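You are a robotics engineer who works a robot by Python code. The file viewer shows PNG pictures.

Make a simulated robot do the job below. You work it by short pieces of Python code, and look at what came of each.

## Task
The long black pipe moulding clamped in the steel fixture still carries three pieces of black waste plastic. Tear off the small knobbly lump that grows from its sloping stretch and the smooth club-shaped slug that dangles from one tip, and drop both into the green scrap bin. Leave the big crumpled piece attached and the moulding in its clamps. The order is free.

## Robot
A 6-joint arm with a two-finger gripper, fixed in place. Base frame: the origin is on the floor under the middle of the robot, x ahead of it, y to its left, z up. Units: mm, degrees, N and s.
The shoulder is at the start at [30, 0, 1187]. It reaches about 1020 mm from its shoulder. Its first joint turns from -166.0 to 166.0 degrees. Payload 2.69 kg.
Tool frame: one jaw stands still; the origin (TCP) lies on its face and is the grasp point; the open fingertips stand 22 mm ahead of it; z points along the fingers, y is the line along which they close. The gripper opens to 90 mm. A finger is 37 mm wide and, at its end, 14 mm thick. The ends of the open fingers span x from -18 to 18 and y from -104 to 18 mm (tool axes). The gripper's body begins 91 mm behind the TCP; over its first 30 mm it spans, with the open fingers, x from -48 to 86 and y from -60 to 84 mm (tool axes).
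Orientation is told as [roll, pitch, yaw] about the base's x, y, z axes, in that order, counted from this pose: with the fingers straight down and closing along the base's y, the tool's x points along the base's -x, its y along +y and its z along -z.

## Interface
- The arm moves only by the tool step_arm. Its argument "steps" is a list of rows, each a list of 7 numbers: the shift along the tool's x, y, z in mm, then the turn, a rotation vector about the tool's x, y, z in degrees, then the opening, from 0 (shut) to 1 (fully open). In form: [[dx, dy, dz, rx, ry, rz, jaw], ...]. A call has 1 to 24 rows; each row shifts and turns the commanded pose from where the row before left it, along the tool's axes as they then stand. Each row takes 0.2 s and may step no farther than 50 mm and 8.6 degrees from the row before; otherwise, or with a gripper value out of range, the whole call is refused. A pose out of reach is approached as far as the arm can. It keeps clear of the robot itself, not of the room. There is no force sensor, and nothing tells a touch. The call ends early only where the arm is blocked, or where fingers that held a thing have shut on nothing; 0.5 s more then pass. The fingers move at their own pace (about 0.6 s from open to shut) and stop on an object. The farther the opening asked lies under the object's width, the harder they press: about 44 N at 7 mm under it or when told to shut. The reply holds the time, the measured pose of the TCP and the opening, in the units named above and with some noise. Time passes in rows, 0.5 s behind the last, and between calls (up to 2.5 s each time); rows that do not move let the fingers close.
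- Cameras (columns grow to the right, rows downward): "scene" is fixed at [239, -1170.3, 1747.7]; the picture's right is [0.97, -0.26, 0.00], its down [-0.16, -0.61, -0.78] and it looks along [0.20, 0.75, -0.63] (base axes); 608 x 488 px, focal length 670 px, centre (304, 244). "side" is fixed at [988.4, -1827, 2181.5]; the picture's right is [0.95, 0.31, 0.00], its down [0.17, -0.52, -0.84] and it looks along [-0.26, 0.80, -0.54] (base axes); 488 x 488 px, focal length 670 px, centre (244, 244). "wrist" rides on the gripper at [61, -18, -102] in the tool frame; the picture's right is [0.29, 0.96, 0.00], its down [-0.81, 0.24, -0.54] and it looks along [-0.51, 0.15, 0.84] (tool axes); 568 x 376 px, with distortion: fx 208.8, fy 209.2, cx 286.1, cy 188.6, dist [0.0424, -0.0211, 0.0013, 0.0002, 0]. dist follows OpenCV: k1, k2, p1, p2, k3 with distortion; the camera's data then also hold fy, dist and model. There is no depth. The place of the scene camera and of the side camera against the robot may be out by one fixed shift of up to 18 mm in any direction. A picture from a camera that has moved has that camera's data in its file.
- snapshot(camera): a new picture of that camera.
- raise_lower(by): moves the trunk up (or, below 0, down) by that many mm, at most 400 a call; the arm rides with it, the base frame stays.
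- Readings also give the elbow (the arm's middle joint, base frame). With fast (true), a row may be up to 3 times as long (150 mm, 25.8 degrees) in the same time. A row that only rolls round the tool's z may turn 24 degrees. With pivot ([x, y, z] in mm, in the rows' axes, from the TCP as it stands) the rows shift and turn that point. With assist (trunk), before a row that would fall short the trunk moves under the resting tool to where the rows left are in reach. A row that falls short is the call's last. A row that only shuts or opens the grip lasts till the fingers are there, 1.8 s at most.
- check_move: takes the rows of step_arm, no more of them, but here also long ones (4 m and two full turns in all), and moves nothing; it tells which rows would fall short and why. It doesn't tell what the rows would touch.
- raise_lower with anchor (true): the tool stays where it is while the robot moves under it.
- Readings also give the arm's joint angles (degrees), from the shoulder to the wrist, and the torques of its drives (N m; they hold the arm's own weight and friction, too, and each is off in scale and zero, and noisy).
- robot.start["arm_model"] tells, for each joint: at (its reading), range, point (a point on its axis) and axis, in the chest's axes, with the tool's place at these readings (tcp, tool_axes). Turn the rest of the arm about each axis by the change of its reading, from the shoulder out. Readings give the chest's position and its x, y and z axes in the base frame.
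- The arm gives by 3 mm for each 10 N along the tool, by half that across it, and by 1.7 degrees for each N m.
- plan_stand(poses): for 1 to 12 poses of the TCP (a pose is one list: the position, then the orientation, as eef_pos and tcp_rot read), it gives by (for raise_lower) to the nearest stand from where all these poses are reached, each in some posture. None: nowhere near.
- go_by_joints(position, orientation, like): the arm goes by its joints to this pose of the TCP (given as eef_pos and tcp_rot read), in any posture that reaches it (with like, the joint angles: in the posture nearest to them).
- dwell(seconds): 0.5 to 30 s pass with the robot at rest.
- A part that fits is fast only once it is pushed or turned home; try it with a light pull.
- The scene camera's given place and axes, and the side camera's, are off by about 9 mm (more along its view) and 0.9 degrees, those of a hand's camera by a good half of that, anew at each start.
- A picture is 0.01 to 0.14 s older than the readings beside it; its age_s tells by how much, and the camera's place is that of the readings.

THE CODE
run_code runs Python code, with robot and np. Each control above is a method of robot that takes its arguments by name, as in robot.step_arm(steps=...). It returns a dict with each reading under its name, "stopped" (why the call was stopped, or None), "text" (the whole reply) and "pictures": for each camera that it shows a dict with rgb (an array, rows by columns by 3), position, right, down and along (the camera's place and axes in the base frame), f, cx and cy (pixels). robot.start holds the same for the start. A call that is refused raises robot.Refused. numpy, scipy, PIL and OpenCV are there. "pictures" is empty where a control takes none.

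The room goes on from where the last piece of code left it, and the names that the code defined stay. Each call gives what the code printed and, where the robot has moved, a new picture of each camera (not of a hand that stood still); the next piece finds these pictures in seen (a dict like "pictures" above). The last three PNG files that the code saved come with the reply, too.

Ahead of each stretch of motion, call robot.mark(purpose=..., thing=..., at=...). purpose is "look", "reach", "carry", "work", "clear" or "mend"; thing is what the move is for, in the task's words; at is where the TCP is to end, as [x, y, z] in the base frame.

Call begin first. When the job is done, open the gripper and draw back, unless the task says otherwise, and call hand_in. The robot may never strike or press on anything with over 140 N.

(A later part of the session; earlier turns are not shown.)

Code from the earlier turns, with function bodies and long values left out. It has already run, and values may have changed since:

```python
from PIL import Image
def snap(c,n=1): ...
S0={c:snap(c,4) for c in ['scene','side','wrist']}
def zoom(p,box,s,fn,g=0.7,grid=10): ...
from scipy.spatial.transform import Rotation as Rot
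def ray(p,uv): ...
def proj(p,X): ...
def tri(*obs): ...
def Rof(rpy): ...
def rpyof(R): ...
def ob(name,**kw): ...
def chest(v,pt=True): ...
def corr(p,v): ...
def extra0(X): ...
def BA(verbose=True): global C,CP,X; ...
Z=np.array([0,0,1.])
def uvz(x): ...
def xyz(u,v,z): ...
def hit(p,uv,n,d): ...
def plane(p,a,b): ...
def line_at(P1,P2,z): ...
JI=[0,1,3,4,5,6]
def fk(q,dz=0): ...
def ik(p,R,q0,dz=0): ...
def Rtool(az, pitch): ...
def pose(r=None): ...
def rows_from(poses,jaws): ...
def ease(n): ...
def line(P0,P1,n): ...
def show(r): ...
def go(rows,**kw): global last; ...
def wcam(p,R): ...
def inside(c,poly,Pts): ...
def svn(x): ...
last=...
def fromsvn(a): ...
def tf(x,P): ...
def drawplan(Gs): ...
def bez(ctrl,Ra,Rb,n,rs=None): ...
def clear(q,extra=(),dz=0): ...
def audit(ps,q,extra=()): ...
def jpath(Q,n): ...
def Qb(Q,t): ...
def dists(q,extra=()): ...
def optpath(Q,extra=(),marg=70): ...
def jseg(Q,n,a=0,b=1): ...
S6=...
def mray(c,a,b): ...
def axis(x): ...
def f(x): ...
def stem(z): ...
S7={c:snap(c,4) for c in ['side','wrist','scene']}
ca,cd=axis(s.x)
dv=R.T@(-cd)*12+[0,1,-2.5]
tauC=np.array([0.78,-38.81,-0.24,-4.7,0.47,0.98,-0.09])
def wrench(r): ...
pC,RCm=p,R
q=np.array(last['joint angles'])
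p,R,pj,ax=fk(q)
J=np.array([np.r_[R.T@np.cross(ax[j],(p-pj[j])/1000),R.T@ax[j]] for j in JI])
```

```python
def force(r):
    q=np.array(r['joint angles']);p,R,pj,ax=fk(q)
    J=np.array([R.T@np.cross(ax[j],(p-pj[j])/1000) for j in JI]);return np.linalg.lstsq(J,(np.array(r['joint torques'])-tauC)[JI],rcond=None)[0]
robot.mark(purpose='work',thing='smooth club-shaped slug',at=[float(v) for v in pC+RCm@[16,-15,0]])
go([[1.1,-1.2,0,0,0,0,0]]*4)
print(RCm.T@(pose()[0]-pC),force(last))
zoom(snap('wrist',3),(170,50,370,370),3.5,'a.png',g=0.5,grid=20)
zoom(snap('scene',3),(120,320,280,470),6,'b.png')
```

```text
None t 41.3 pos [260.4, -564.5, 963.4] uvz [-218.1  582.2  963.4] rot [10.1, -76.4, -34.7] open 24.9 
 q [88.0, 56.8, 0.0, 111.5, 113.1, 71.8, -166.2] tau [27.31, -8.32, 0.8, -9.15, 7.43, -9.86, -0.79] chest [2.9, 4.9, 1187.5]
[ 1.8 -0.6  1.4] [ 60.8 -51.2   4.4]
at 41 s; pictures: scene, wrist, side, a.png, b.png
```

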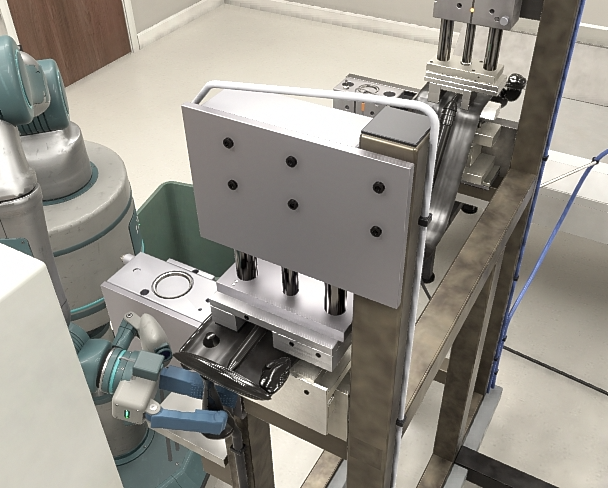

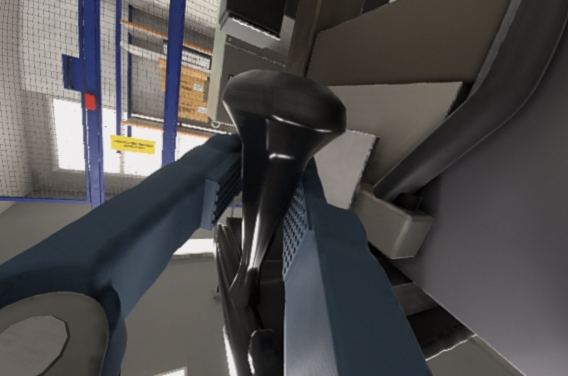

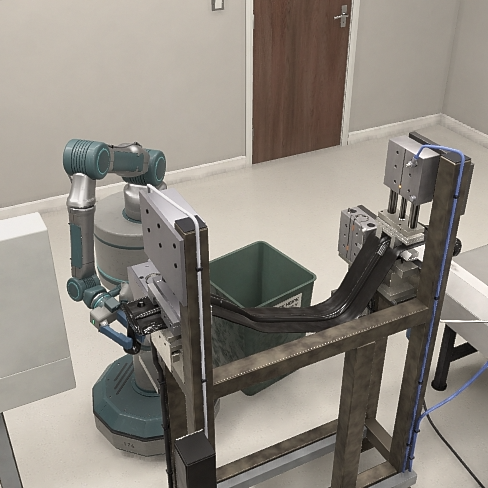

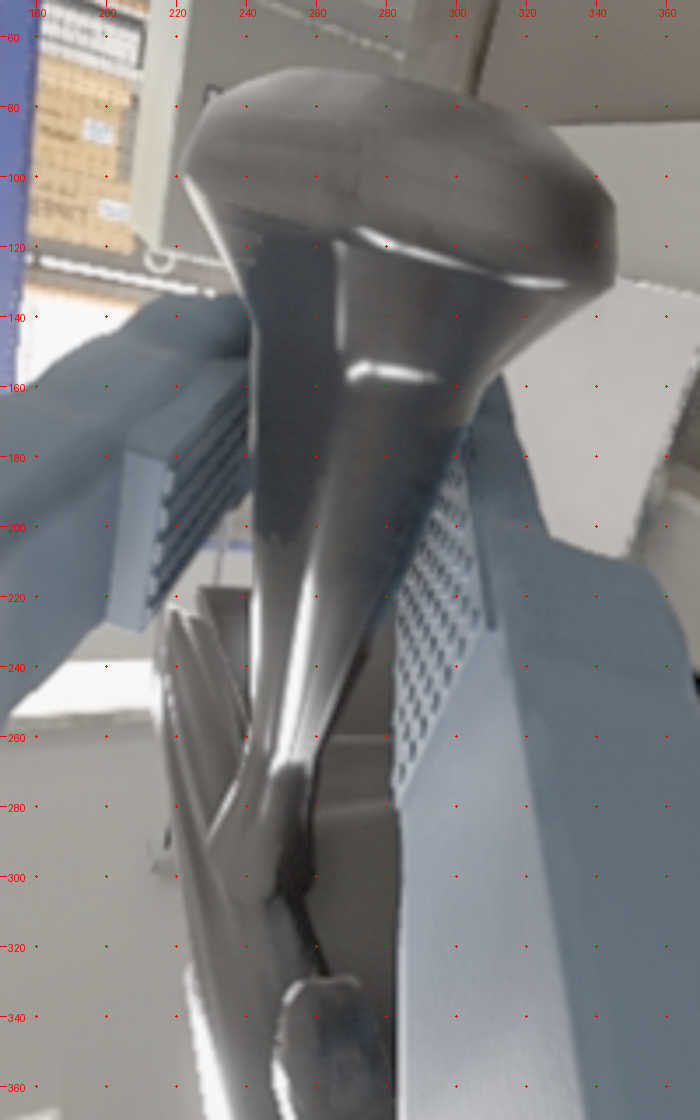

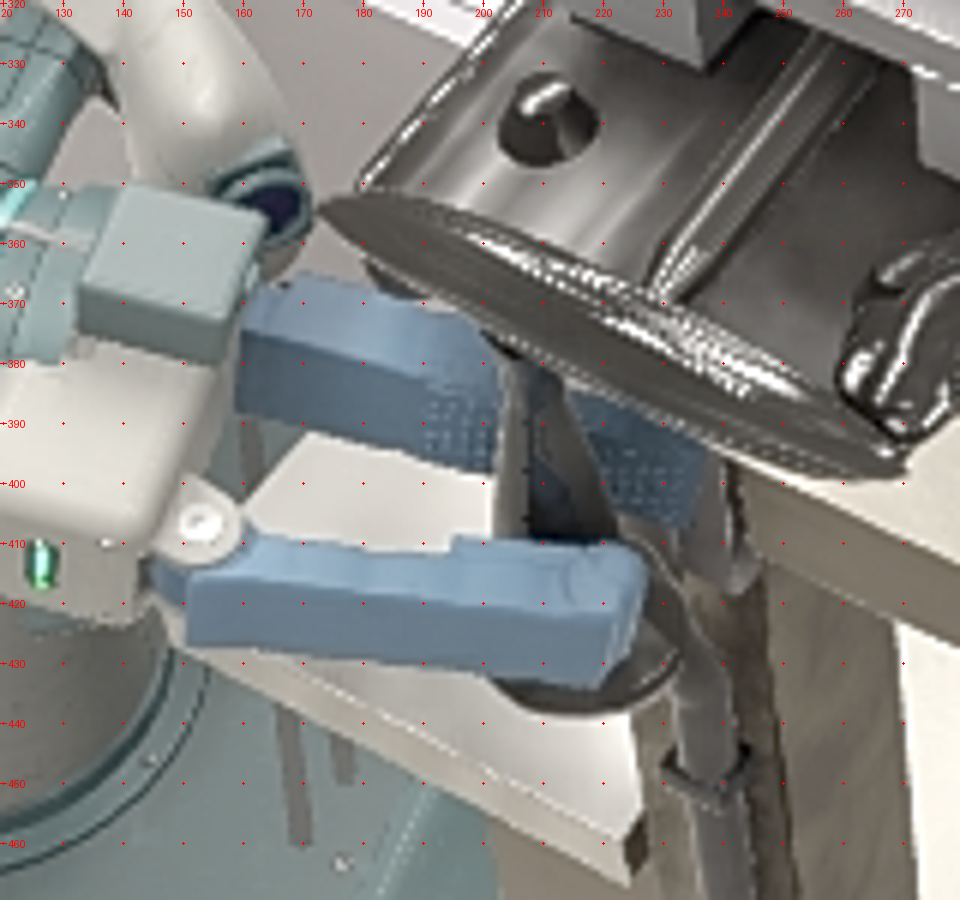

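```python
p,R=pose();axs=R.T@cd;piv=R.T@(stem(950)-p);print(axs,piv)
Rt=Rot.from_rotvec(cd*np.radians(10)).as_matrix();q,e=ik(stem(950)+Rt@(p-stem(950))+R@[15,-10,0],Rt@R,last['joint angles']);print(q,clear(q))
robot.mark(purpose='work',thing='smooth club-shaped slug',at=[float(v) for v in pC+RCm@[16,-8,0]])
go([[0,1.6,0,*map(float,axs*2),0]]*5,pivot=[float(v) for v in piv])
print(RCm.T@(pose()[0]-pC),force(last),np.degrees(Rot.from_matrix(RCm.T@pose()[1]).as_rotvec()))
zoom(snap('wrist',3),(170,50,370,370),3.5,'a.png',g=0.5,grid=20)
zoom(snap('scene',3),(120,320,280,470),6,'b.png')
```

```text
[-1.   0.1 -0.2] [ 14.4 -16.   -5.4]
[  90.3   60.2    0.   103.9   99.7   73.1 -161.3] ((18, 'panel', 38), 457)
None t 42.7 pos [260.4, -561.8, 963.3] uvz [-216.2  580.3  963.3] rot [5.9, -76.7, -21.2] open 25.8 
 q [89.5, 58.2, 0.0, 106.2, 101.6, 73.2, -162.8] tau [22.67, -8.76, 0.6, -3.58, 1.72, -8.68, -0.42] chest [3.7, 2.9, 1186.1]
[2.3 1.9 0.4] [ 58.5 -27.9 -10.5] [-8.2  0.4 -4.6]
at 43 s; pictures: scene, wrist, side, a.png, b.png
```

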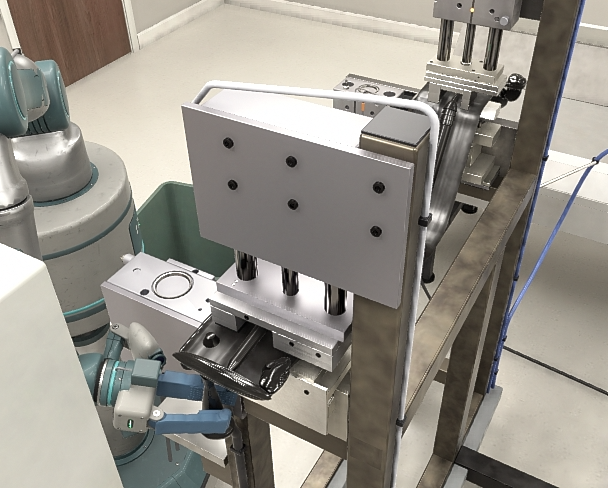

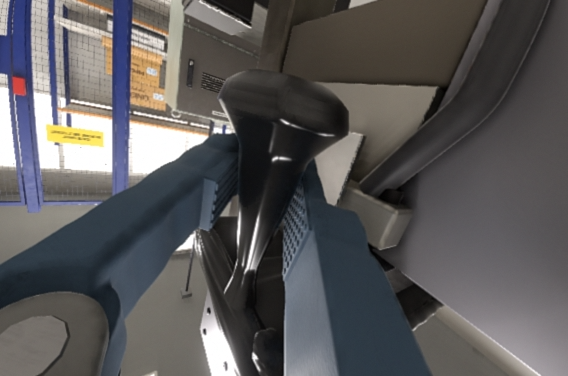

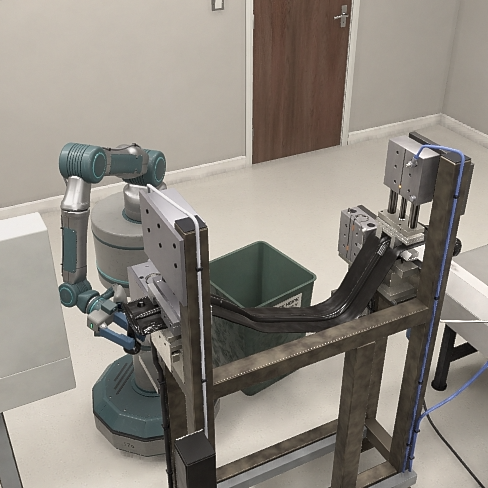

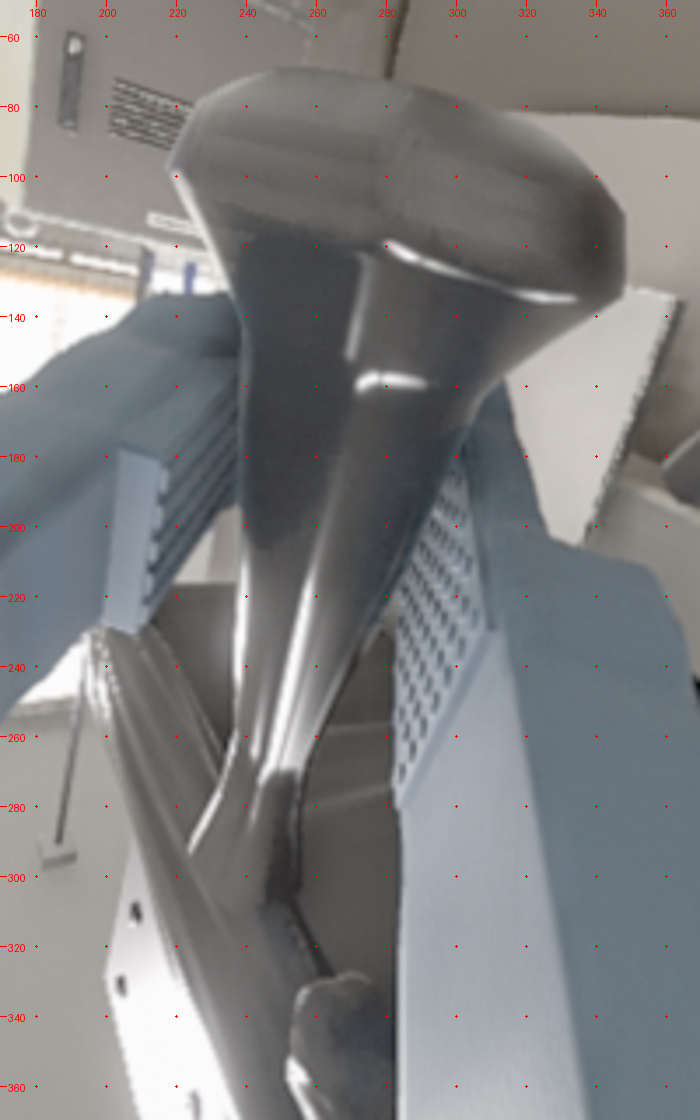

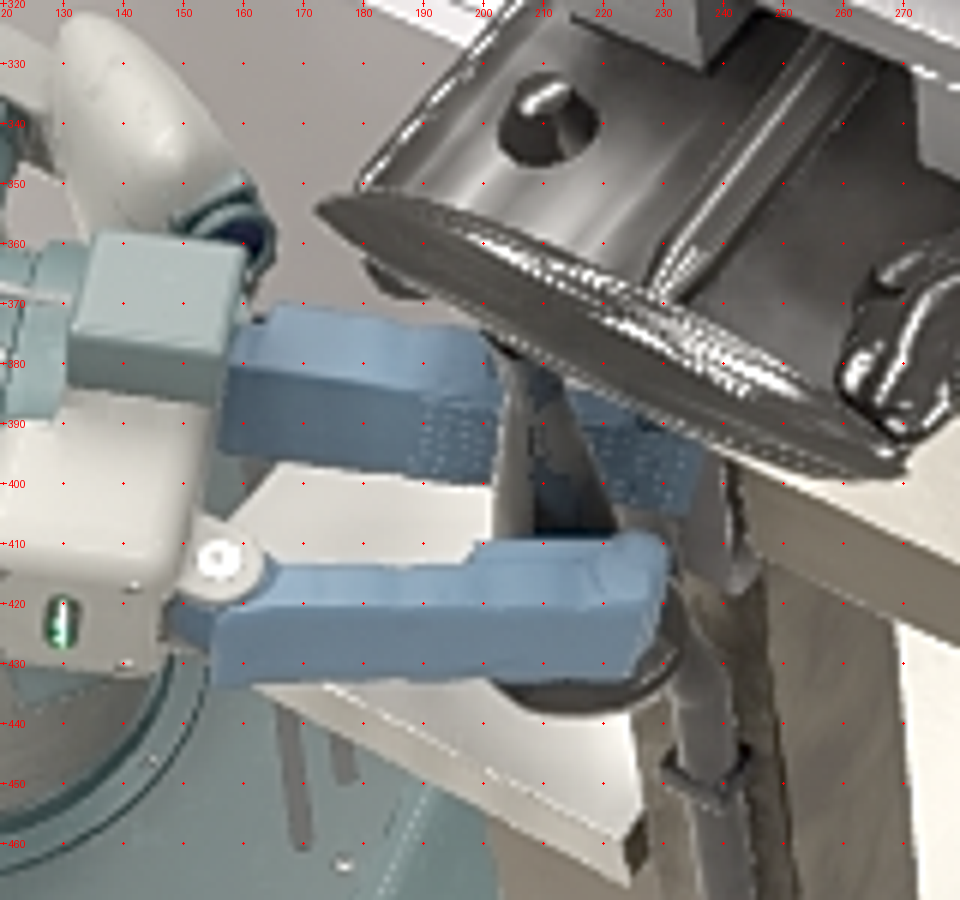

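```python
def Jac(q):
    p,R,pj,ax=fk(np.array(q));return np.array([np.r_[R.T@np.cross(ax[j],(p-pj[j])/1000),R.T@ax[j]] for j in JI])
free=[([-30.9,23.8,0,95.4,0,60.8,31],[-0.68,-32.75,.49,-10.77,-.07,.05,.02]),([12.4,34.6,0,101,60,33.4,-93.5],[.82,-37.47,0,-9.68,.55,.32,-.03]),([23,54.5,0,76.8,69.7,53.7,-118.5],[-.47,-47.17,0,-10.48,1.13,.56,-.05]),
([18.3,62.6,0,71.9,80.6,50.9,-123.8],[.66,-49.78,0,-8.75,1.01,.74,-.17]),([20.7,64.2,0,73.5,89.1,57.2,-132.4],[-.1,-49.55,0,-8.86,1.08,.84,-.09]),([25.7,67.8,0,66.8,62.5,58.6,-116.6],[-1.63,-49.67,0,-9.3,.98,.72,.14]),
([-59.5,73.6,0,93.8,-.9,13.2,.3],[-.95,-42.4,0,-4.9,-.19,.17,-.04]),([63.7,11.3,0,134.7,45.9,66.8,-100],[-.46,-20.22,0,-7.22,.75,.85,-.08]),([104.8,36.7,0,122.6,75.8,69.9,-151.1],[-.34,-31.6,0,-6.59,.44,1.24,.07]),([96.7,52.4,0,119.3,105.2,75,-168],[-.17,-36.98,0,-3.78,.07,1.5,-.12])]
with np.printoptions(precision=2):
    for j in (4,5):
        A=[];b=[]
        for q,t in free:
            p,R,pj,ax=fk(np.array(q));A.append([np.cross(R[:,2],Z)@ax[j],1]);b.append(t[j])
        x=np.linalg.lstsq(np.array(A),b,rcond=None)[0];print(j,x,np.array(A)@x-b)
    base=np.array([-.3,-39.5,0,-4.7,.1,1.5,-.05])
    for q,t in [([87.9,56.1,0,112.7,112.8,72.3,-165.5],tauC),([87.8,56.4,0,112.6,113.5,72.4,-166.2],[3.69,-13.81,0.02,0.23,-0.5,-4.62,-0.07]),([87.9,56.5,0,112.1,113.4,71.9,-166.7],[16.6,-16.07,.11,-7.11,4.09,-6.49,-.64]),([88,56.8,0,111.5,113.1,71.8,-166.2],[27.31,-8.32,.8,-9.15,7.43,-9.86,-.79]),(last['joint angles'],last['joint torques'])]:
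        print(np.linalg.solve(Jac(q),(np.array(t)-base)[JI]))
p,R=pose()
for t in [(86,-20,-100),(86,-20,-140)]: x=p+R@t;print(uvz(x),proj(C['sd'],x),proj(C['sc'],x))
for a_,b_ in [((225,455),(159,392)),((147,417),(138,355))]: x,e=tri((C['sc'],a_),(C['sd'],b_));print('shelf',uvz(x),e)
S8={c:snap(c,5) for c in ['side','wrist','scene']}
zoom(S8['side'],(40,260,180,400),7,'a.png');zoom(S8['scene'],(70,330,270,488),6,'b.png');zoom(S8['wrist'],(0,0,568,376),2.4,'c.png',g=.6,grid=20)
```

```text
4 [ 2.18 -0.16] [-0.09  0.02 -0.05  0.02 -0.01  0.03  0.03 -0.11  0.1   0.06]
5 [1.34 0.1 ] [ 0.05 -0.08  0.05 -0.    0.09 -0.04 -0.05  0.07  0.   -0.1 ]
[ 1.66 -1.26 -0.52  0.22  0.01 -0.04]
[ 50.99 -15.04   9.39  -2.72  -6.04  -0.02]
[ 55.58 -38.67   4.29  -3.09  -6.46  -0.59]
[ 75.99 -57.49   2.25  -3.24  -8.95  -0.74]
[ 71.39 -37.93 -12.28  -4.29  -7.8   -0.37]
[-289.5  487.2  902. ] [104.4 339.3] [143.2 432.8]
[-308.7  453.3  911.2] [ 94.2 332.1] [115.5 429.4]
shelf [-138.5  496.5  636.7] [array([-0.6,  3.9]), array([ 1.3, -1.8])]
shelf [-147.5  321.9  654.2] [array([-0.3,  1.8]), array([ 0.6, -0.9])]
at 43 s; pictures: a.png, b.png, c.png
```

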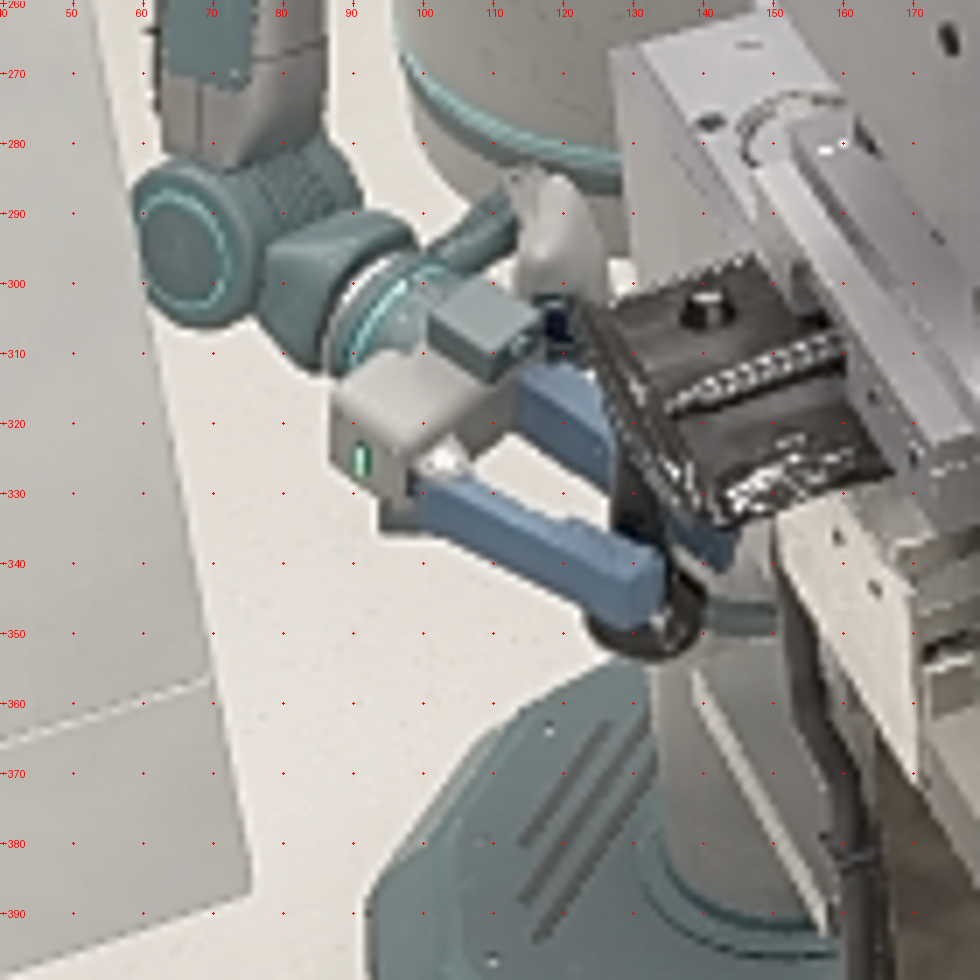

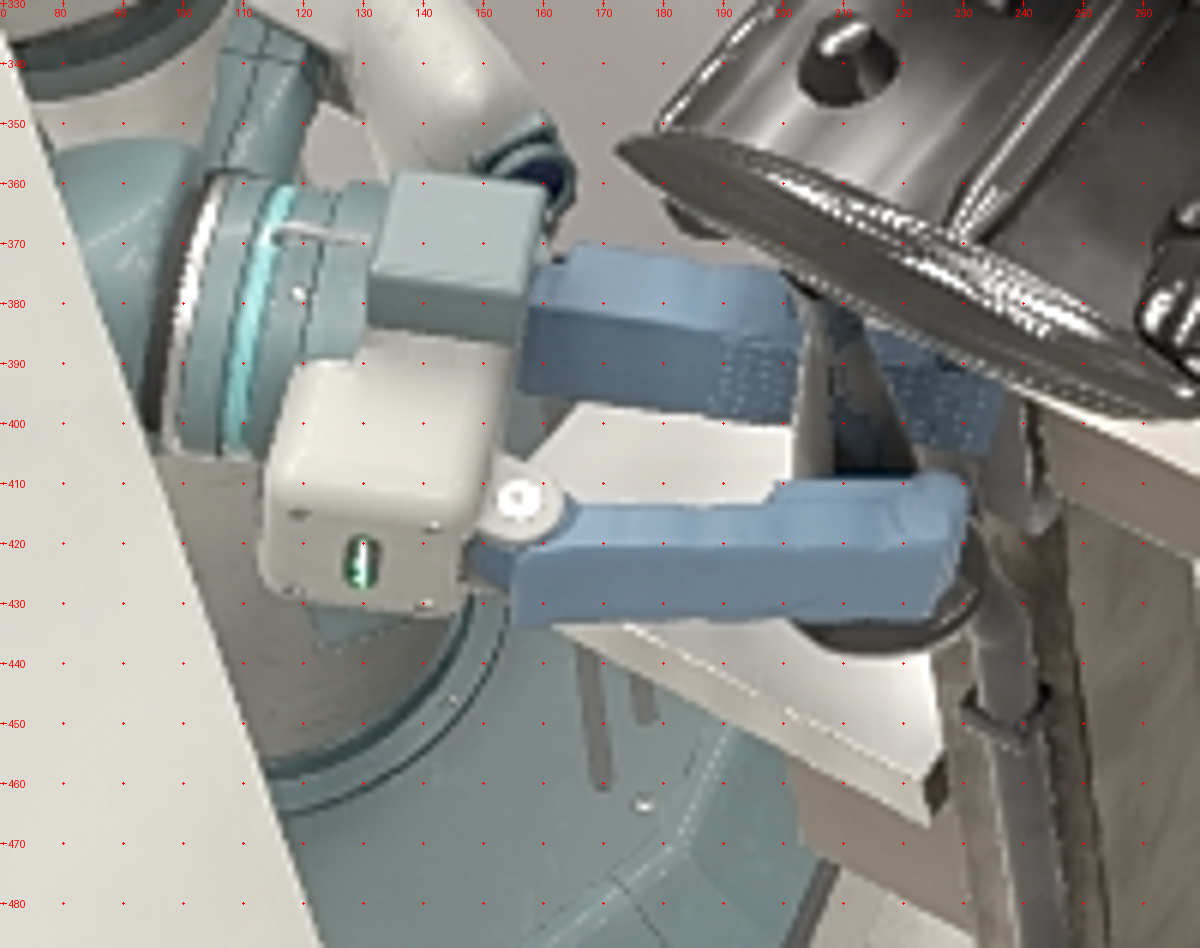

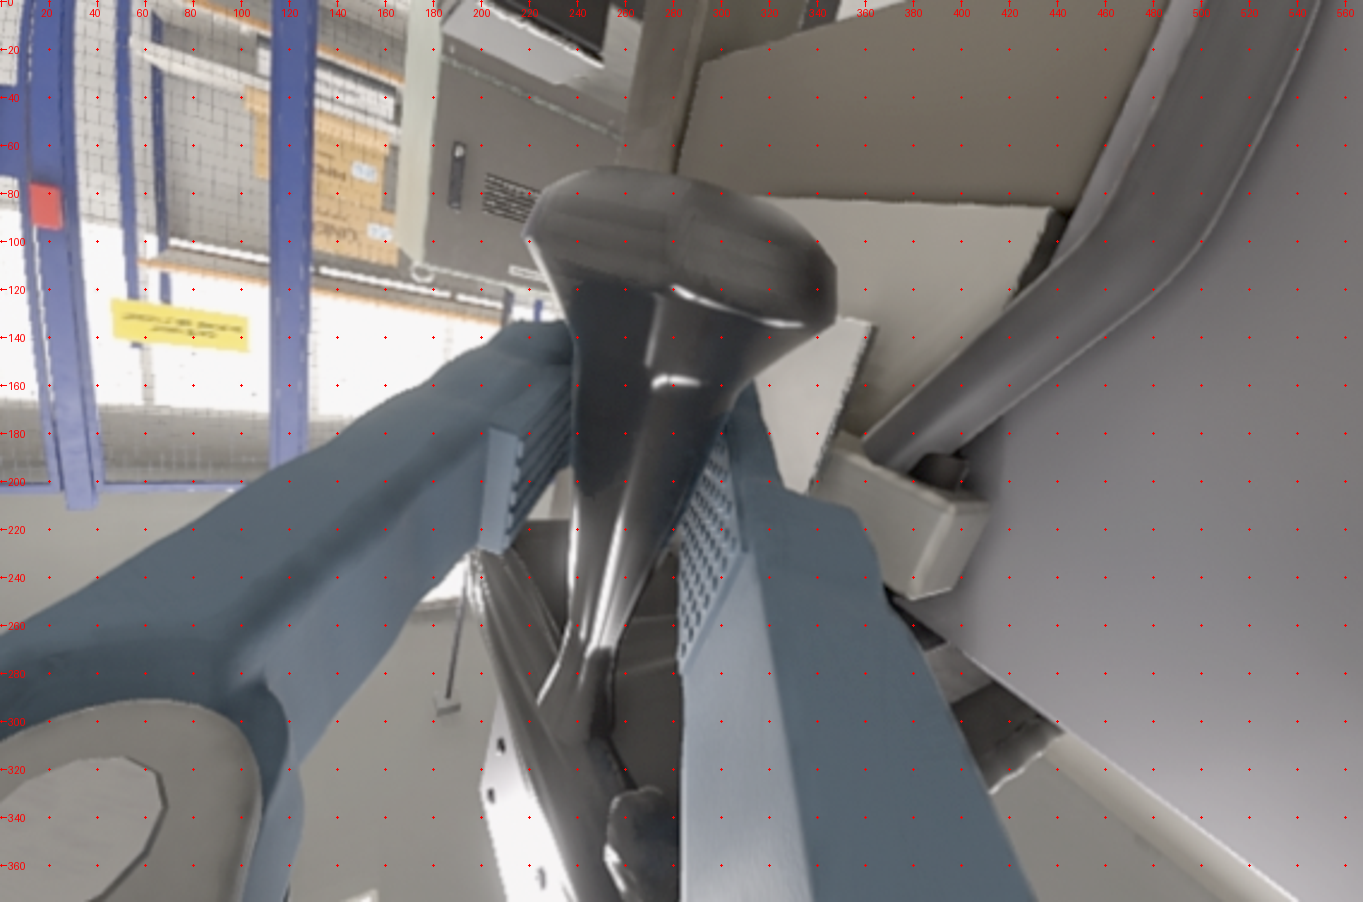

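```python
base=np.array([-.3,-39.5,0,-4.7,.1,1.5,-.05])
def force(r):
    dt=(np.array(r['joint torques'])-base);dt[5]/=.61
    return np.linalg.lstsq(Jac(r['joint angles'])[:5,:3],dt[JI][:5],rcond=None)[0]
pD,RD=pose();print(force(last))
robot.mark(purpose='work',thing='smooth club-shaped slug',at=[float(v) for v in pD+RD@[11,0,-14]])
def gave(): return (pD-pose()[0])[2]>7 or np.linalg.norm(force(last))<15
go([[-.7,1.65,-2.5,0,0,0,0]]*4);print(RD.T@(pose()[0]-pD),force(last))
if not gave():
    p,R=pose();axs=R.T@cd;piv=R.T@(stem(950)-p)
    robot.mark(purpose='work',thing='smooth club-shaped slug',at=[float(v) for v in pD+RD@[11,9,0]])
    go([[0,1.8,2.8,*map(float,-axs*1.2),0]]*5,pivot=[float(v) for v in piv]);print(RD.T@(pose()[0]-pD),force(last))
zoom(snap('wrist',3),(170,50,370,370),3.5,'a.png',g=0.5,grid=20)
zoom(snap('scene',3),(120,320,280,470),6,'b.png')
```

```text
[ 66.  -35.1  -6.6]
None t 43.6 pos [260.4, -561.4, 963.1] uvz [-215.9  580.   963.1] rot [4.2, -77.2, -18.6] open 26.5 
 q [90.0, 58.2, 0.0, 106.3, 100.3, 74.2, -163.4] tau [27.71, -14.98, 0.13, 0.4, -0.72, -6.32, 0.2] chest [5.3, -1.9, 1186.7]
[ 0.2  0.4 -0.1] [ 53.6 -19.  -32.9]
None t 44.9 pos [262.1, -562.7, 963.3] uvz [-215.6  582.1  963.3] rot [-2.1, -77.1, -17.3] open 25.9 
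 q [88.5, 57.2, 0.0, 110.0, 107.5, 73.0, -168.1] tau [0.74, -9.19, 0.67, 6.09, -3.87, -4.61, 1.06] chest [0.9, -3.4, 1185.8]
[-0.4 -0.4  1.8] [50.2  2.8  7.6]
at 45 s; pictures: scene, wrist, side, a.png, b.png
```

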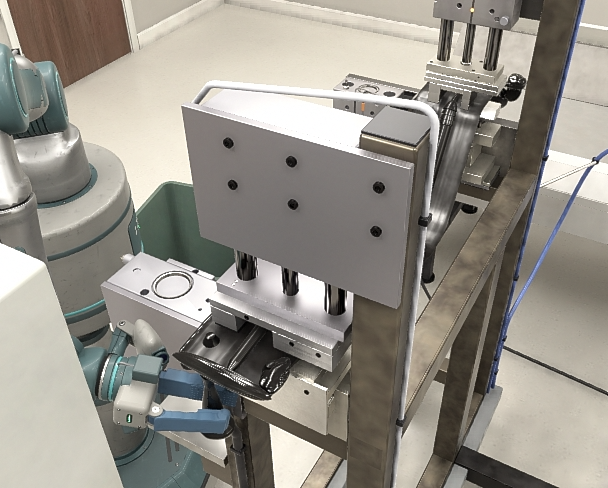

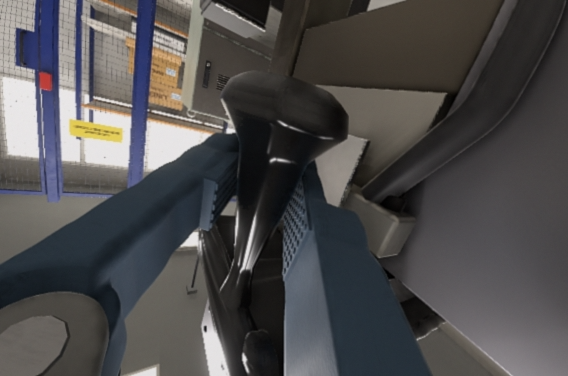

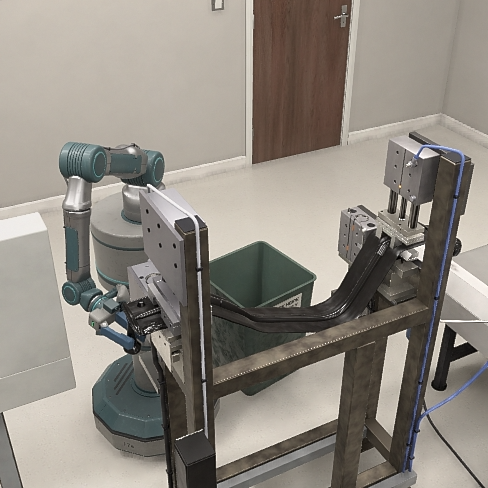

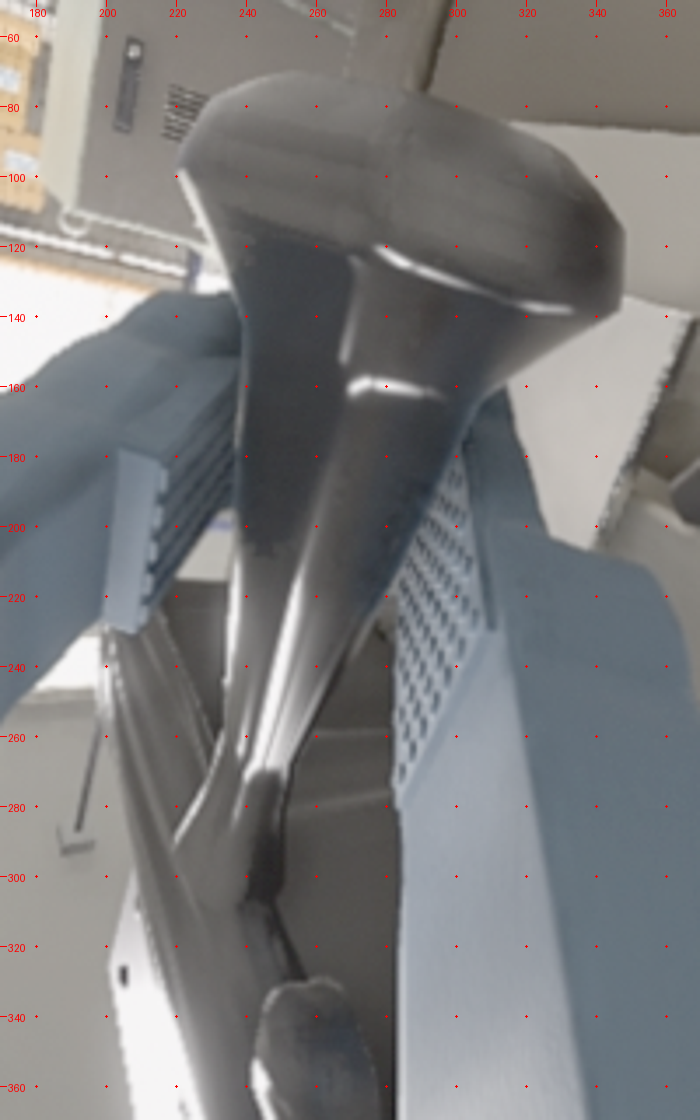

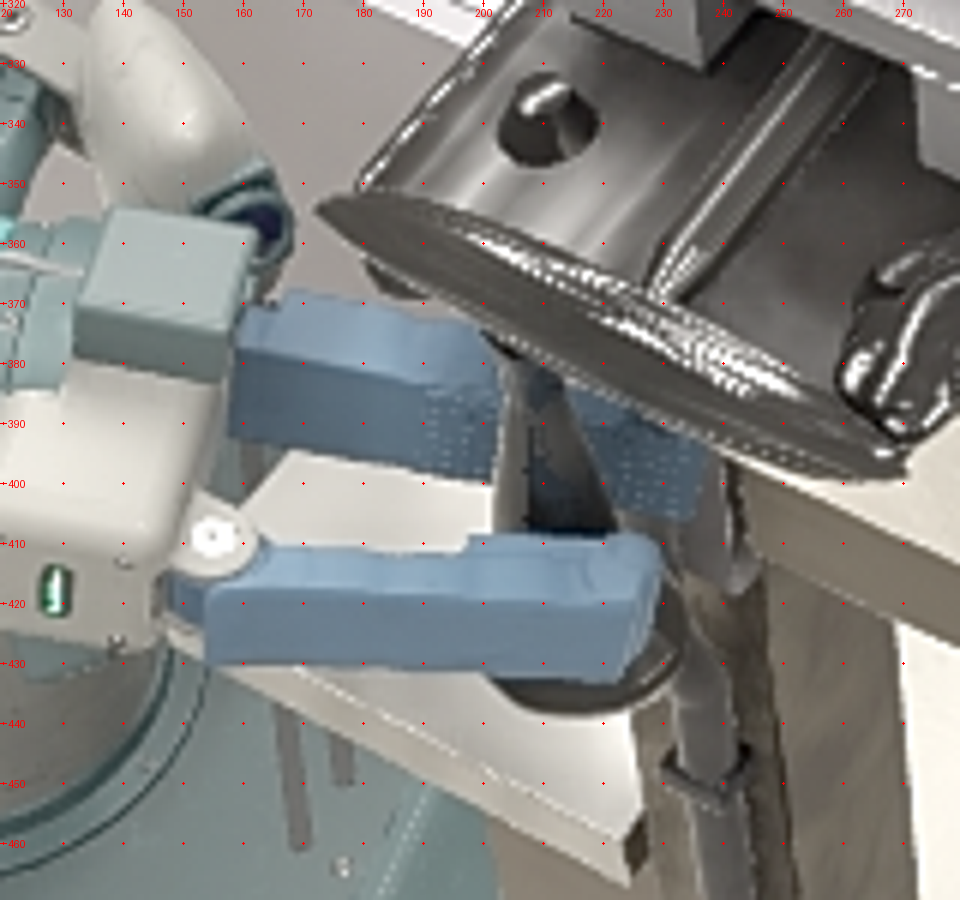

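```python
p,R=pose();dv=R.T@(-cd)*8
robot.mark(purpose='work',thing='smooth club-shaped slug',at=[float(v) for v in p-20*cd])
go([[*map(float,dv/4),0,0,0,0]]*4);print(RD.T@(pose()[0]-pD),force(last))
zoom(snap('wrist',3),(170,50,370,370),3.5,'a.png',g=0.5,grid=20)
zoom(snap('scene',3),(120,320,280,470),6,'b.png')
```

```text
None t 45.8 pos [262.3, -562.9, 963.1] uvz [-215.6  582.4  963.1] rot [-3.5, -77.2, -16.0] open 25.9 
 q [88.4, 57.4, 0.0, 109.9, 108.1, 72.8, -168.5] tau [0.47, 9.9, 0.4, 9.6, -4.75, -8.6, 0.99] chest [-0.1, -0.2, 1187.4]
[-0.3 -0.6  2.1] [83.  -2.1 21.7]
at 46 s; pictures: scene, wrist, side, a.png, b.png
```

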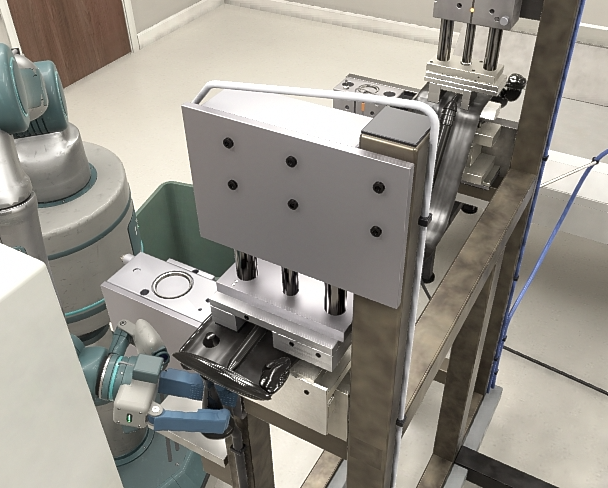

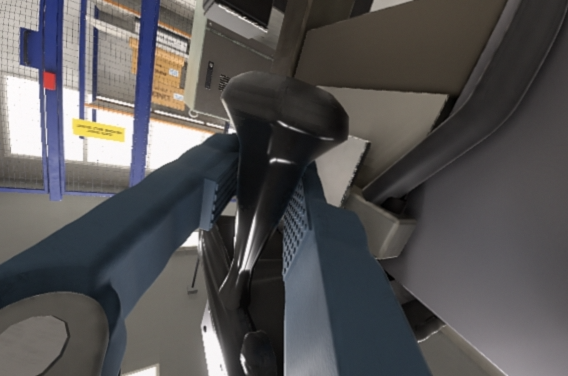

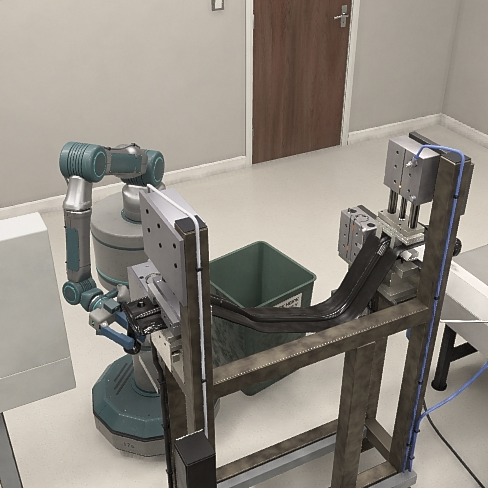

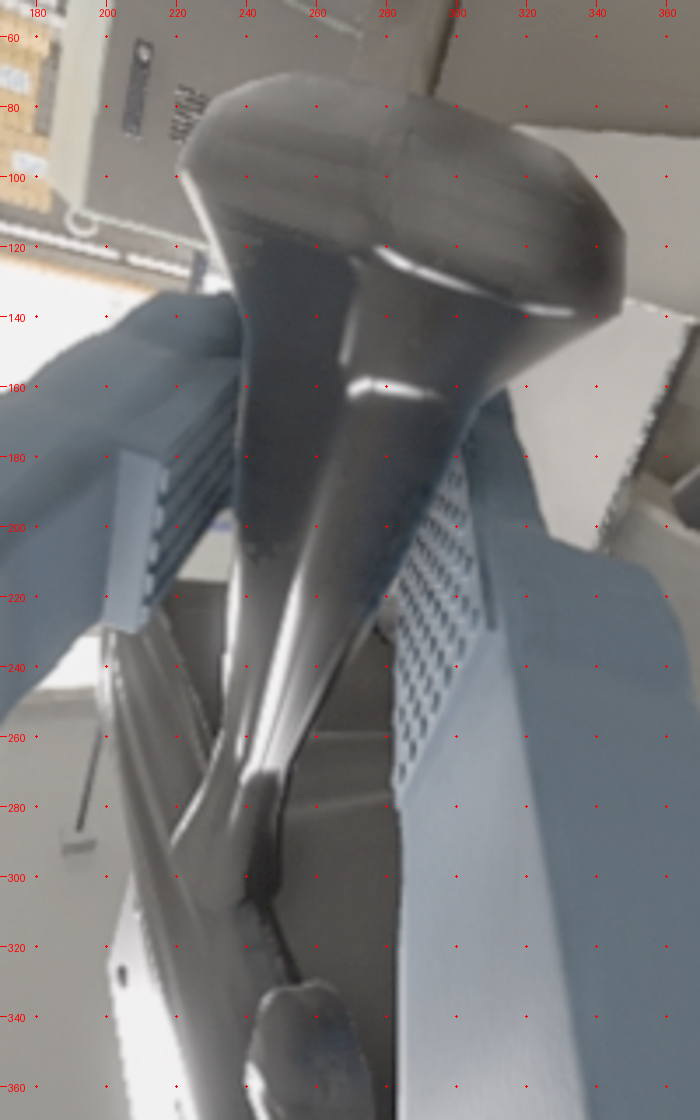

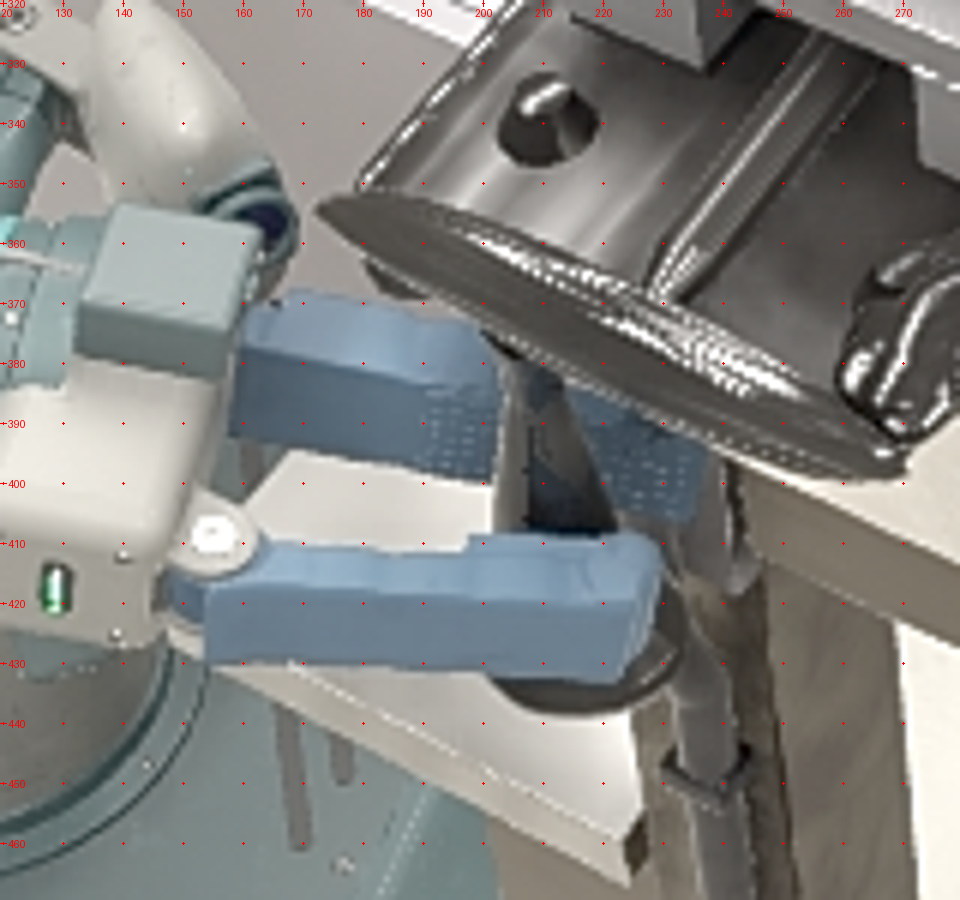

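```python
S9={c:snap(c,6) for c in ['side','wrist','scene']}
def tile(L,box,s,fn,g=.55):
    ims=[zoom(a,box,s,'t.png',g=g) for a in L];W=Image.new('RGB',(sum(i.width for i in ims),ims[0].height))
    x=0
    for i in ims: W.paste(i,(x,0));x+=i.width
    W.save(fn)
import os
tile([S7['scene'],S8['scene'],S9['scene']],(190,365,240,445),9,'a.png')
for S in (S0,S7,S8,S9):
    a=S['scene']['rgb'].astype(float).mean(2);col=a[434:444,210:217].mean(1);f_=(col-col[0])/(col[-1]-col[0]);b=S['side']['rgb'].astype(float).mean(2);col2=b[351:356,127:131].mean(1)
    print('bottom edge %.2f'%(444-f_.sum()))
zoom(S0['wrist'],(100,280,220,365),9,'b.png',g=.45)
zoom(S6['wrist'],(395,135,495,215),11,'c.png',g=.5)
```

```text
bottom edge 439.35
bottom edge 439.28
bottom edge 439.10
bottom edge 439.11
at 46 s; pictures: a.png, b.png, c.png
```

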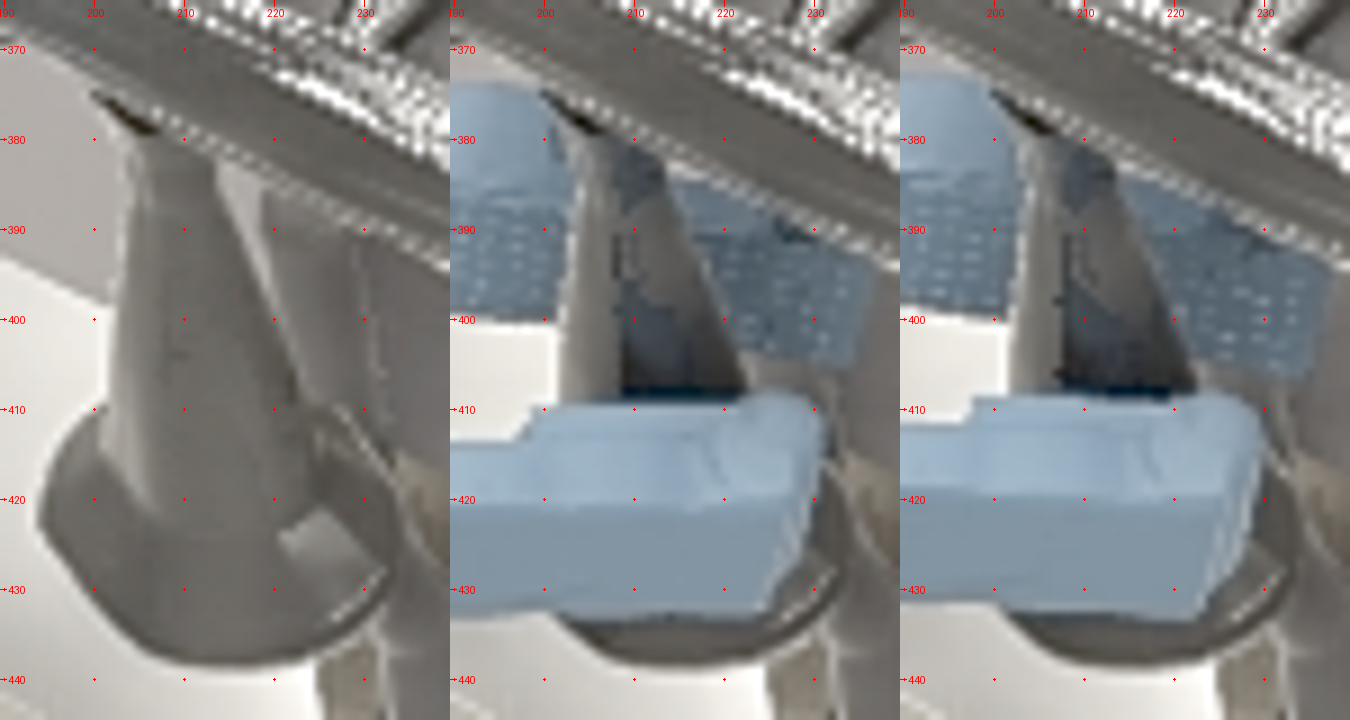

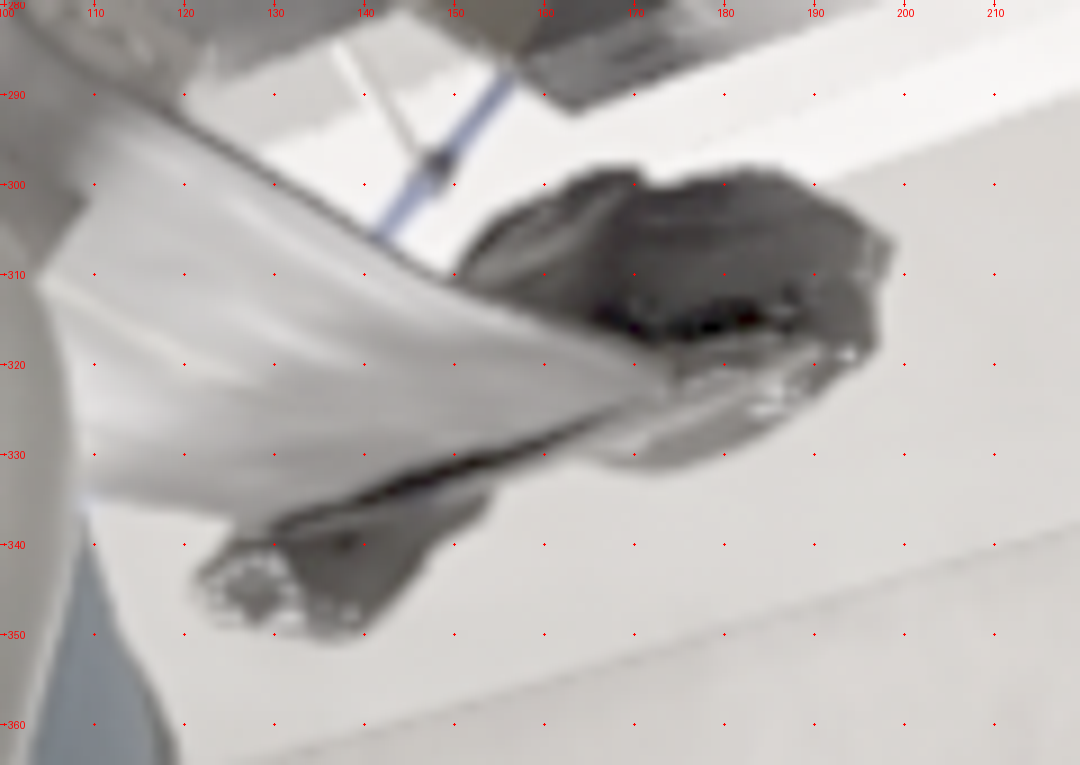

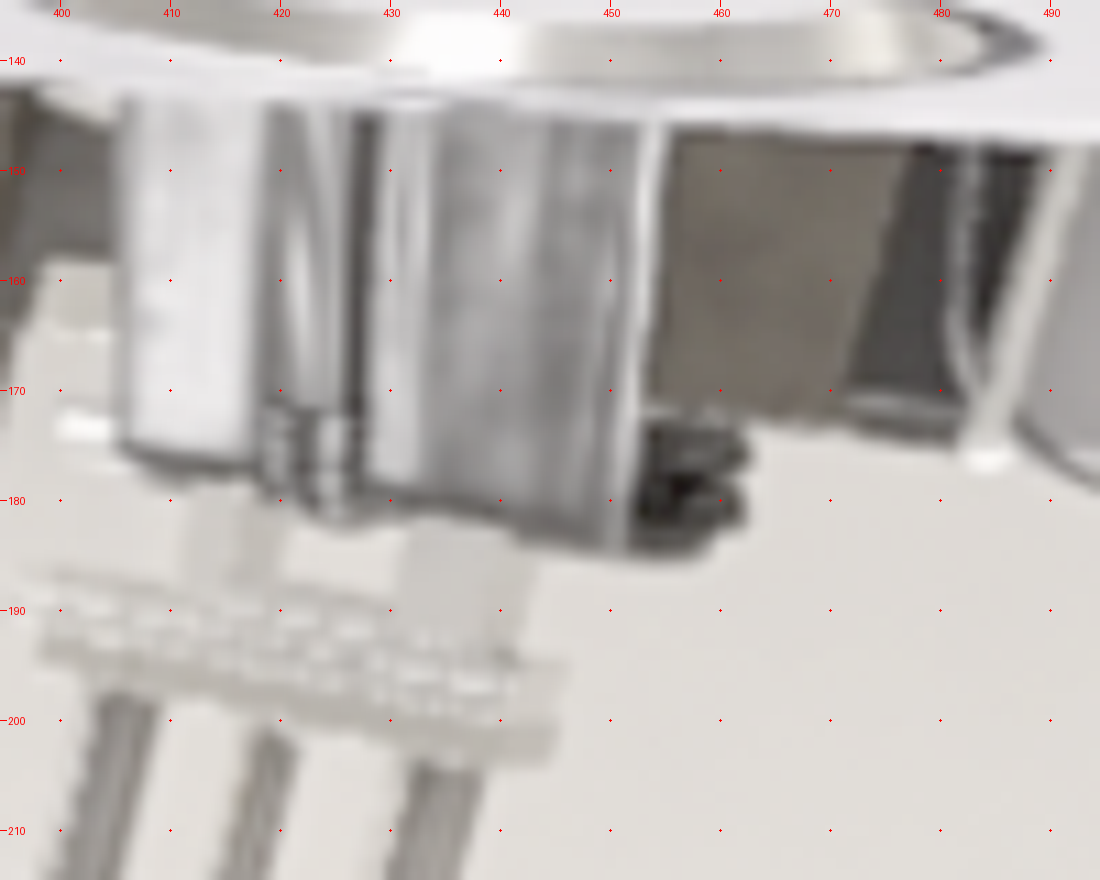

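```python
def Cmat():
    p,R=pose();Sx=np.array([[0,-p[2],p[1]],[p[2],0,-p[0]],[-p[1],p[0],0]])/1000
    return R@np.diag([.18,.17,.32])@R.T+Sx.T@np.diag([.10,.10,.04])@Sx
def Fw(): return pose()[1]@force(last)
def load_to(F,n=6,rv=(0,0,0)):
    p,R=pose();d=Cmat()@(F-Fw());dv=R.T@d;print('step',dv)
    robot.mark(purpose='work',thing='smooth club-shaped slug',at=[float(v) for v in p+Cmat()@F])
    go([[*map(float,dv/n),*[float(a)/n for a in rv],0]]*n,pivot=[16,-14,-6]);print('moved',uvz(pose()[0]-pD),'F uvz',uvz(Fw()),'tool',force(last))
p,R=pose();print(uvz(Fw()),R.T@Cmat()@Fw(),R.T@cd*57.3)
load_to(xyz(-48,0,-3),rv=(0,0,2))
zoom(snap('wrist',3),(170,50,370,370),3.5,'a.png',g=0.5,grid=20)
zoom(snap('scene',3),(120,320,280,470),6,'b.png')
```

```text
[ -1.8   3.9 -85.7] [17.6 -4.3 11.5] [-56.    0.4 -12. ]
step [-14.5  -7.7 -19.6]
None t 47.4 pos [261.3, -563.2, 964.9] uvz [-216.5  581.9  964.9] rot [11.3, -77.6, -30.2] open 25.9 
 q [89.6, 57.3, 0.0, 109.9, 106.0, 74.4, -165.1] tau [25.65, -31.55, -0.03, 1.49, -0.09, -1.48, 0.65] chest [6.9, -5.3, 1186.7]
moved [-0.4  1.6  1.6] F uvz [-27.9 -43.8  -9.3] tool [ 19.7  -6.6 -48.5]
at 47 s; pictures: scene, wrist, side, a.png, b.png
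```

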